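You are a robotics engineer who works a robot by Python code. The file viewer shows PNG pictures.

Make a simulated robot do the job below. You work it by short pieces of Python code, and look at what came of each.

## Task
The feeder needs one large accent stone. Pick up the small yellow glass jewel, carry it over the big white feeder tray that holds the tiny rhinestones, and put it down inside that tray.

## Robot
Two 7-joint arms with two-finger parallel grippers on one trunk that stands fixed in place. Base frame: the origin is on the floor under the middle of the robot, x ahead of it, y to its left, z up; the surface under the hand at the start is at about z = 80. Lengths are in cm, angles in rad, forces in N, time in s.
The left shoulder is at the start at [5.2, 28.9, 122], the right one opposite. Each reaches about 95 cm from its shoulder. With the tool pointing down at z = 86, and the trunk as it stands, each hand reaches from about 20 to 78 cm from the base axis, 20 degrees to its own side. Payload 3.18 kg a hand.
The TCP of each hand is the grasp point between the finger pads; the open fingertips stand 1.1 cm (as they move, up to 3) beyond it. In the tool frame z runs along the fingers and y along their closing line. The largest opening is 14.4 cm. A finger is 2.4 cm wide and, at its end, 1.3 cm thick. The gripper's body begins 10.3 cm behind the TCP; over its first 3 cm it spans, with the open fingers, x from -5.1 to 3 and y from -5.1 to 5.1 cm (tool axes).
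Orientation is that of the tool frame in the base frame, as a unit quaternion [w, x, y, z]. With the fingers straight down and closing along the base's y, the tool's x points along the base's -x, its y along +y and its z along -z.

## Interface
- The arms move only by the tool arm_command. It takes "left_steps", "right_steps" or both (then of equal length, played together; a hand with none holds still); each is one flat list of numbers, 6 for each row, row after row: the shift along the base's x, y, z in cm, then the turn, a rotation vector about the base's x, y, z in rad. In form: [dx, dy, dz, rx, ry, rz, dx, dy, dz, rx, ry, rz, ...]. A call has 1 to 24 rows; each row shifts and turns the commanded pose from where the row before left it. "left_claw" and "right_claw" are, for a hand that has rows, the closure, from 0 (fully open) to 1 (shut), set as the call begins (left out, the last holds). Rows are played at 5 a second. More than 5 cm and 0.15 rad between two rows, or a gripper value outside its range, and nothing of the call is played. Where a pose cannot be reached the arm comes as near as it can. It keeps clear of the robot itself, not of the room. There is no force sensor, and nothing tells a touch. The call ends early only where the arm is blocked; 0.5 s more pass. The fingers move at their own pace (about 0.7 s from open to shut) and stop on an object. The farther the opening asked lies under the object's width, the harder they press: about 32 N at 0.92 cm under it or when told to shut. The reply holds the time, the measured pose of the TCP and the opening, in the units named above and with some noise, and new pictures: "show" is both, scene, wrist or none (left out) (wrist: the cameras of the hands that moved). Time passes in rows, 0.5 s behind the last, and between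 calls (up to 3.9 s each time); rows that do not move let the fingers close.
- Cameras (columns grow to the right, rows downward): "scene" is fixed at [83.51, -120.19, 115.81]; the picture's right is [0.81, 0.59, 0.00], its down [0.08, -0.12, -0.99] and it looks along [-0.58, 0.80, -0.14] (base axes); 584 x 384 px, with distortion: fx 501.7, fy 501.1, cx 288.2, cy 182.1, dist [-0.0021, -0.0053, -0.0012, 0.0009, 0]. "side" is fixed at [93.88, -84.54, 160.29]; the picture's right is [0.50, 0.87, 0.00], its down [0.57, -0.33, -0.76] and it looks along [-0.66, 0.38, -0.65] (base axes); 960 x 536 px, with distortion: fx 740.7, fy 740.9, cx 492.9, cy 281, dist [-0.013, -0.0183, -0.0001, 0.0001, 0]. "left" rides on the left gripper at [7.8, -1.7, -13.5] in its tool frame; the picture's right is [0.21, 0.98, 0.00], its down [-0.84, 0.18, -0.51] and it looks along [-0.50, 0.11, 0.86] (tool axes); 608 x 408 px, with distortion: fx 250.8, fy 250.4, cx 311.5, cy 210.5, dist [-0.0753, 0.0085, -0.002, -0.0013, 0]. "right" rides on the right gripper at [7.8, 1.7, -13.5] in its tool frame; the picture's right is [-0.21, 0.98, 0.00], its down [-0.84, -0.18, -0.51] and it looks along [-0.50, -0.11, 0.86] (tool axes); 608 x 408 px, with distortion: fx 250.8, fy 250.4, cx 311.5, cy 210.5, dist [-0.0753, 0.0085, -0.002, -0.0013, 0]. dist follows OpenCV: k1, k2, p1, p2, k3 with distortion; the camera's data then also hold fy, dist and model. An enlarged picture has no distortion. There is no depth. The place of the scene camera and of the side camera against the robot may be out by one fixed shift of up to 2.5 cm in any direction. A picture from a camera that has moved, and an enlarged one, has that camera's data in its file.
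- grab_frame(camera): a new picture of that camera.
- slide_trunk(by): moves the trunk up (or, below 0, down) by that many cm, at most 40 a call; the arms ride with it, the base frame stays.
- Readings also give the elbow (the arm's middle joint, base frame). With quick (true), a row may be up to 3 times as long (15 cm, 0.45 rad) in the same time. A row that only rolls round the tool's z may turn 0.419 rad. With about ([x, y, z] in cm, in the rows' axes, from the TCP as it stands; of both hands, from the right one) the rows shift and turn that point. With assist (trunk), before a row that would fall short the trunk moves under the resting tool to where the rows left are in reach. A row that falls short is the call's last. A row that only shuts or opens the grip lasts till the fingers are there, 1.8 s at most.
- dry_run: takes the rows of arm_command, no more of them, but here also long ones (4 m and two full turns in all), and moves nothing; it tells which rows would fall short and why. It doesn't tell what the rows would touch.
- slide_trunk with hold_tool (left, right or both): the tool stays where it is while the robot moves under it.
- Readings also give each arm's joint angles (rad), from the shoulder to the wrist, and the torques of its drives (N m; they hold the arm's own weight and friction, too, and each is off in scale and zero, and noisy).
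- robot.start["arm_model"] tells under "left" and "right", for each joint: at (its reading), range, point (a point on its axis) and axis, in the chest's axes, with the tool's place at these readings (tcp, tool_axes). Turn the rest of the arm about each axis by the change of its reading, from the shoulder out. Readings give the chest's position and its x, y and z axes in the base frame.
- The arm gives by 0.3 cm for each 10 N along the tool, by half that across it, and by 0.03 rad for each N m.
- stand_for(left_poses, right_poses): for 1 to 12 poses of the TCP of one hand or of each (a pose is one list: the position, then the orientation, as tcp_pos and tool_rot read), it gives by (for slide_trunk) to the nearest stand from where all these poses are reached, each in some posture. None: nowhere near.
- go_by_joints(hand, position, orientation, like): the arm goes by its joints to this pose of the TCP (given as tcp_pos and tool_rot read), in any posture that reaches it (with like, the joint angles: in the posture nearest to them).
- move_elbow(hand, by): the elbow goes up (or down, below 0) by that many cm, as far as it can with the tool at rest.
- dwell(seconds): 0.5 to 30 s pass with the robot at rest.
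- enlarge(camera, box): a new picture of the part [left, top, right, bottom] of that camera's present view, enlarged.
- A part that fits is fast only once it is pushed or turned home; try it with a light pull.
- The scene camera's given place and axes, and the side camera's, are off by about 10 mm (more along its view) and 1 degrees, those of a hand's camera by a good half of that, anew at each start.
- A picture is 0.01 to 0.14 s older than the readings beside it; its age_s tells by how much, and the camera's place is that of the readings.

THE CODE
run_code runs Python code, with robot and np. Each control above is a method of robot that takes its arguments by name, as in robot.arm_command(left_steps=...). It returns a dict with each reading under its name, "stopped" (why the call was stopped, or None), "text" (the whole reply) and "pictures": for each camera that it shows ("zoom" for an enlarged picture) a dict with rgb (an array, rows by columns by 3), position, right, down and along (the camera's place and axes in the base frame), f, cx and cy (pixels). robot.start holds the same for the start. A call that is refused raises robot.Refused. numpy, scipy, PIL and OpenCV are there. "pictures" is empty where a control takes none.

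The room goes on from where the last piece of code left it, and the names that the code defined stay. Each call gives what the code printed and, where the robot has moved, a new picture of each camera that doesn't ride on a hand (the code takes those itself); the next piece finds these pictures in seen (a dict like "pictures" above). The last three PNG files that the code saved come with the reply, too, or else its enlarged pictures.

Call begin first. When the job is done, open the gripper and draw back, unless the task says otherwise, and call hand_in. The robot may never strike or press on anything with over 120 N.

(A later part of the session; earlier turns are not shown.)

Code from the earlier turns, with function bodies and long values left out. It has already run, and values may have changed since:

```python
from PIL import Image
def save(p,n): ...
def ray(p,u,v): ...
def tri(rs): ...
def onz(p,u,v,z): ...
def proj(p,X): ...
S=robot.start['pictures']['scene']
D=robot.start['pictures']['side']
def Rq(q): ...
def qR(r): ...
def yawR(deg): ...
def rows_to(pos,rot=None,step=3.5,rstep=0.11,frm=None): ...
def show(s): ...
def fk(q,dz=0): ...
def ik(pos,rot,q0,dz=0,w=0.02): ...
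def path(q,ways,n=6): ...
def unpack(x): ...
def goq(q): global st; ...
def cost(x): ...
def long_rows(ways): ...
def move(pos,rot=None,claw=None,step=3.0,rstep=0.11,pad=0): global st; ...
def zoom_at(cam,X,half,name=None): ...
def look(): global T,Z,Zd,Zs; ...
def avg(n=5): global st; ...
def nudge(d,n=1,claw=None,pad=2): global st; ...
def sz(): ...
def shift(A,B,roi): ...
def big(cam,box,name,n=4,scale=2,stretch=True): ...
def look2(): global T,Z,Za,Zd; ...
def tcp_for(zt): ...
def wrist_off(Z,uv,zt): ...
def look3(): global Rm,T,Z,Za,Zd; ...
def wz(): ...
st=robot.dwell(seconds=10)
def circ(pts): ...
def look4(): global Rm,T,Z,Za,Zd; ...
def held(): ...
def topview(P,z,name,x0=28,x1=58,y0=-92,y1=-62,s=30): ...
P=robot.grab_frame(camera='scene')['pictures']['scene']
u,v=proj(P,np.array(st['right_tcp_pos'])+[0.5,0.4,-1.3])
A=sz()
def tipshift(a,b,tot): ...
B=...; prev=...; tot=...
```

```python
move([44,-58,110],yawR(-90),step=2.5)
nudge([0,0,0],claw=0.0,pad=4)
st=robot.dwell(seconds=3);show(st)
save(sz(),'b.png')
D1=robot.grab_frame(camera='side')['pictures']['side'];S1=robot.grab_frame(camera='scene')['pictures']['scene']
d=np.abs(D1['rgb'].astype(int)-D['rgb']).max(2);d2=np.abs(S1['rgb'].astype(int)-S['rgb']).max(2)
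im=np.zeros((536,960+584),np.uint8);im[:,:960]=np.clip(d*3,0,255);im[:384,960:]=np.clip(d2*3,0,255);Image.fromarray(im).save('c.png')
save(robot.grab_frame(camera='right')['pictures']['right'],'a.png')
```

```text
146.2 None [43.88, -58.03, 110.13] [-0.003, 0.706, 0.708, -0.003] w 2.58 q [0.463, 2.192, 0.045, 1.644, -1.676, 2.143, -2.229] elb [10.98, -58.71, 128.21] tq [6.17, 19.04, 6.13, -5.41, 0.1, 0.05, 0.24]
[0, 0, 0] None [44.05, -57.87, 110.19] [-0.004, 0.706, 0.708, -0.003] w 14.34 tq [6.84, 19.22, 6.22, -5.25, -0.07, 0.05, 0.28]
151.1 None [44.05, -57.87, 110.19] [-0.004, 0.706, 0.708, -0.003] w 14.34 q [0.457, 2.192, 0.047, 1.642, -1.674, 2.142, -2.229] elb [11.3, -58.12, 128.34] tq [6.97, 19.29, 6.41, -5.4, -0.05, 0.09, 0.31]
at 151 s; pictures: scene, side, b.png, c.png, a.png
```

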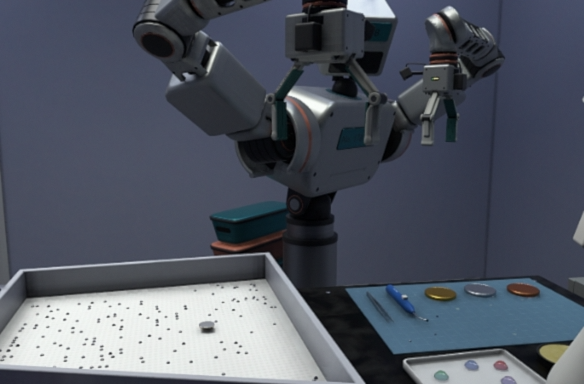

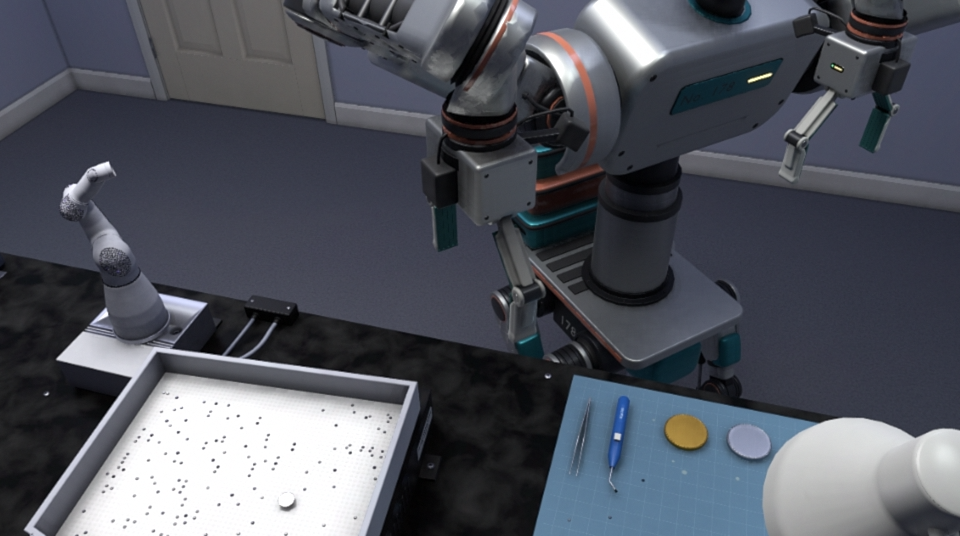

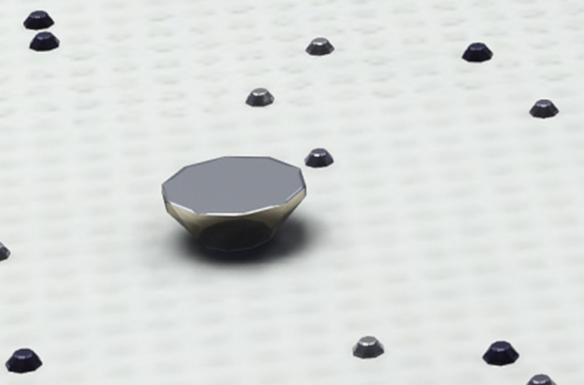

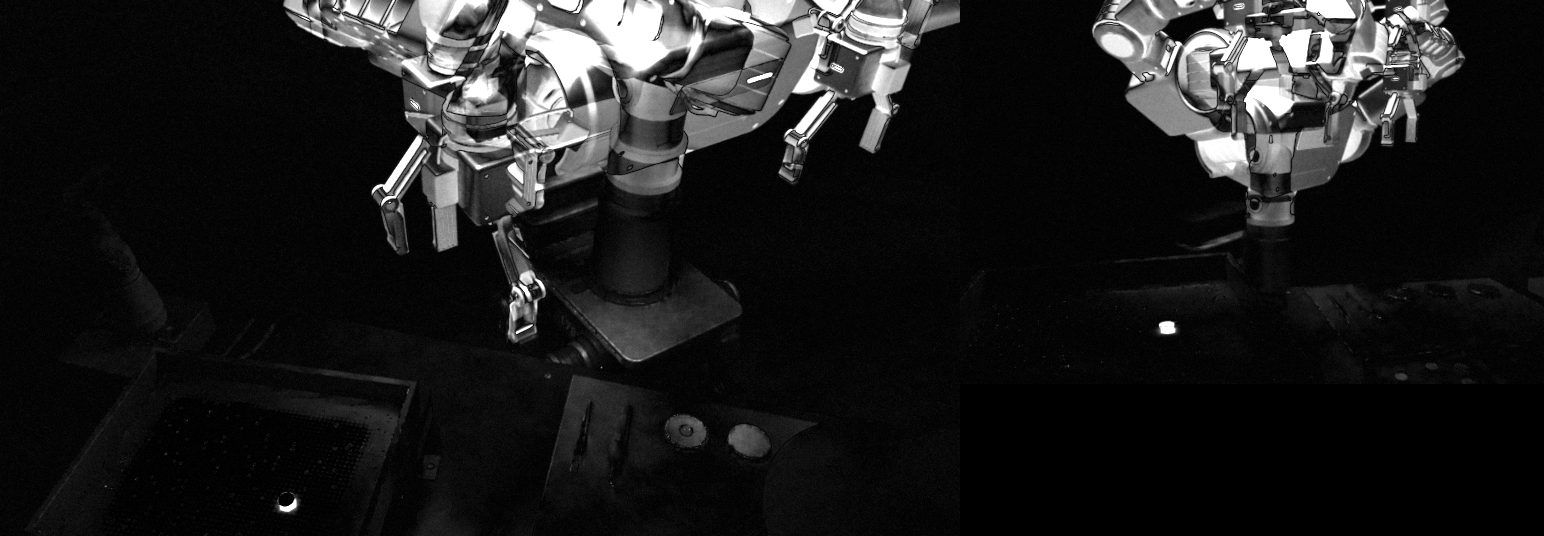

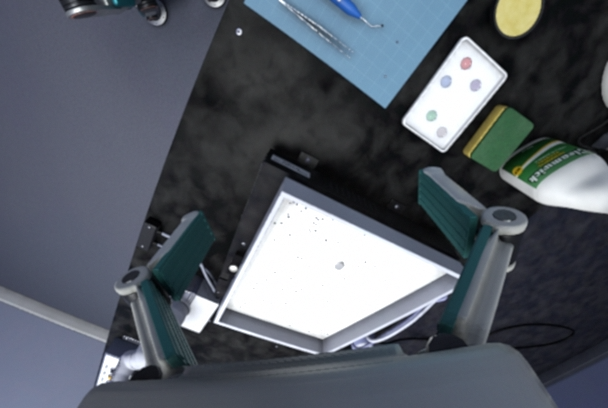

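Request:
hand_in()

```text
Handed in.
```

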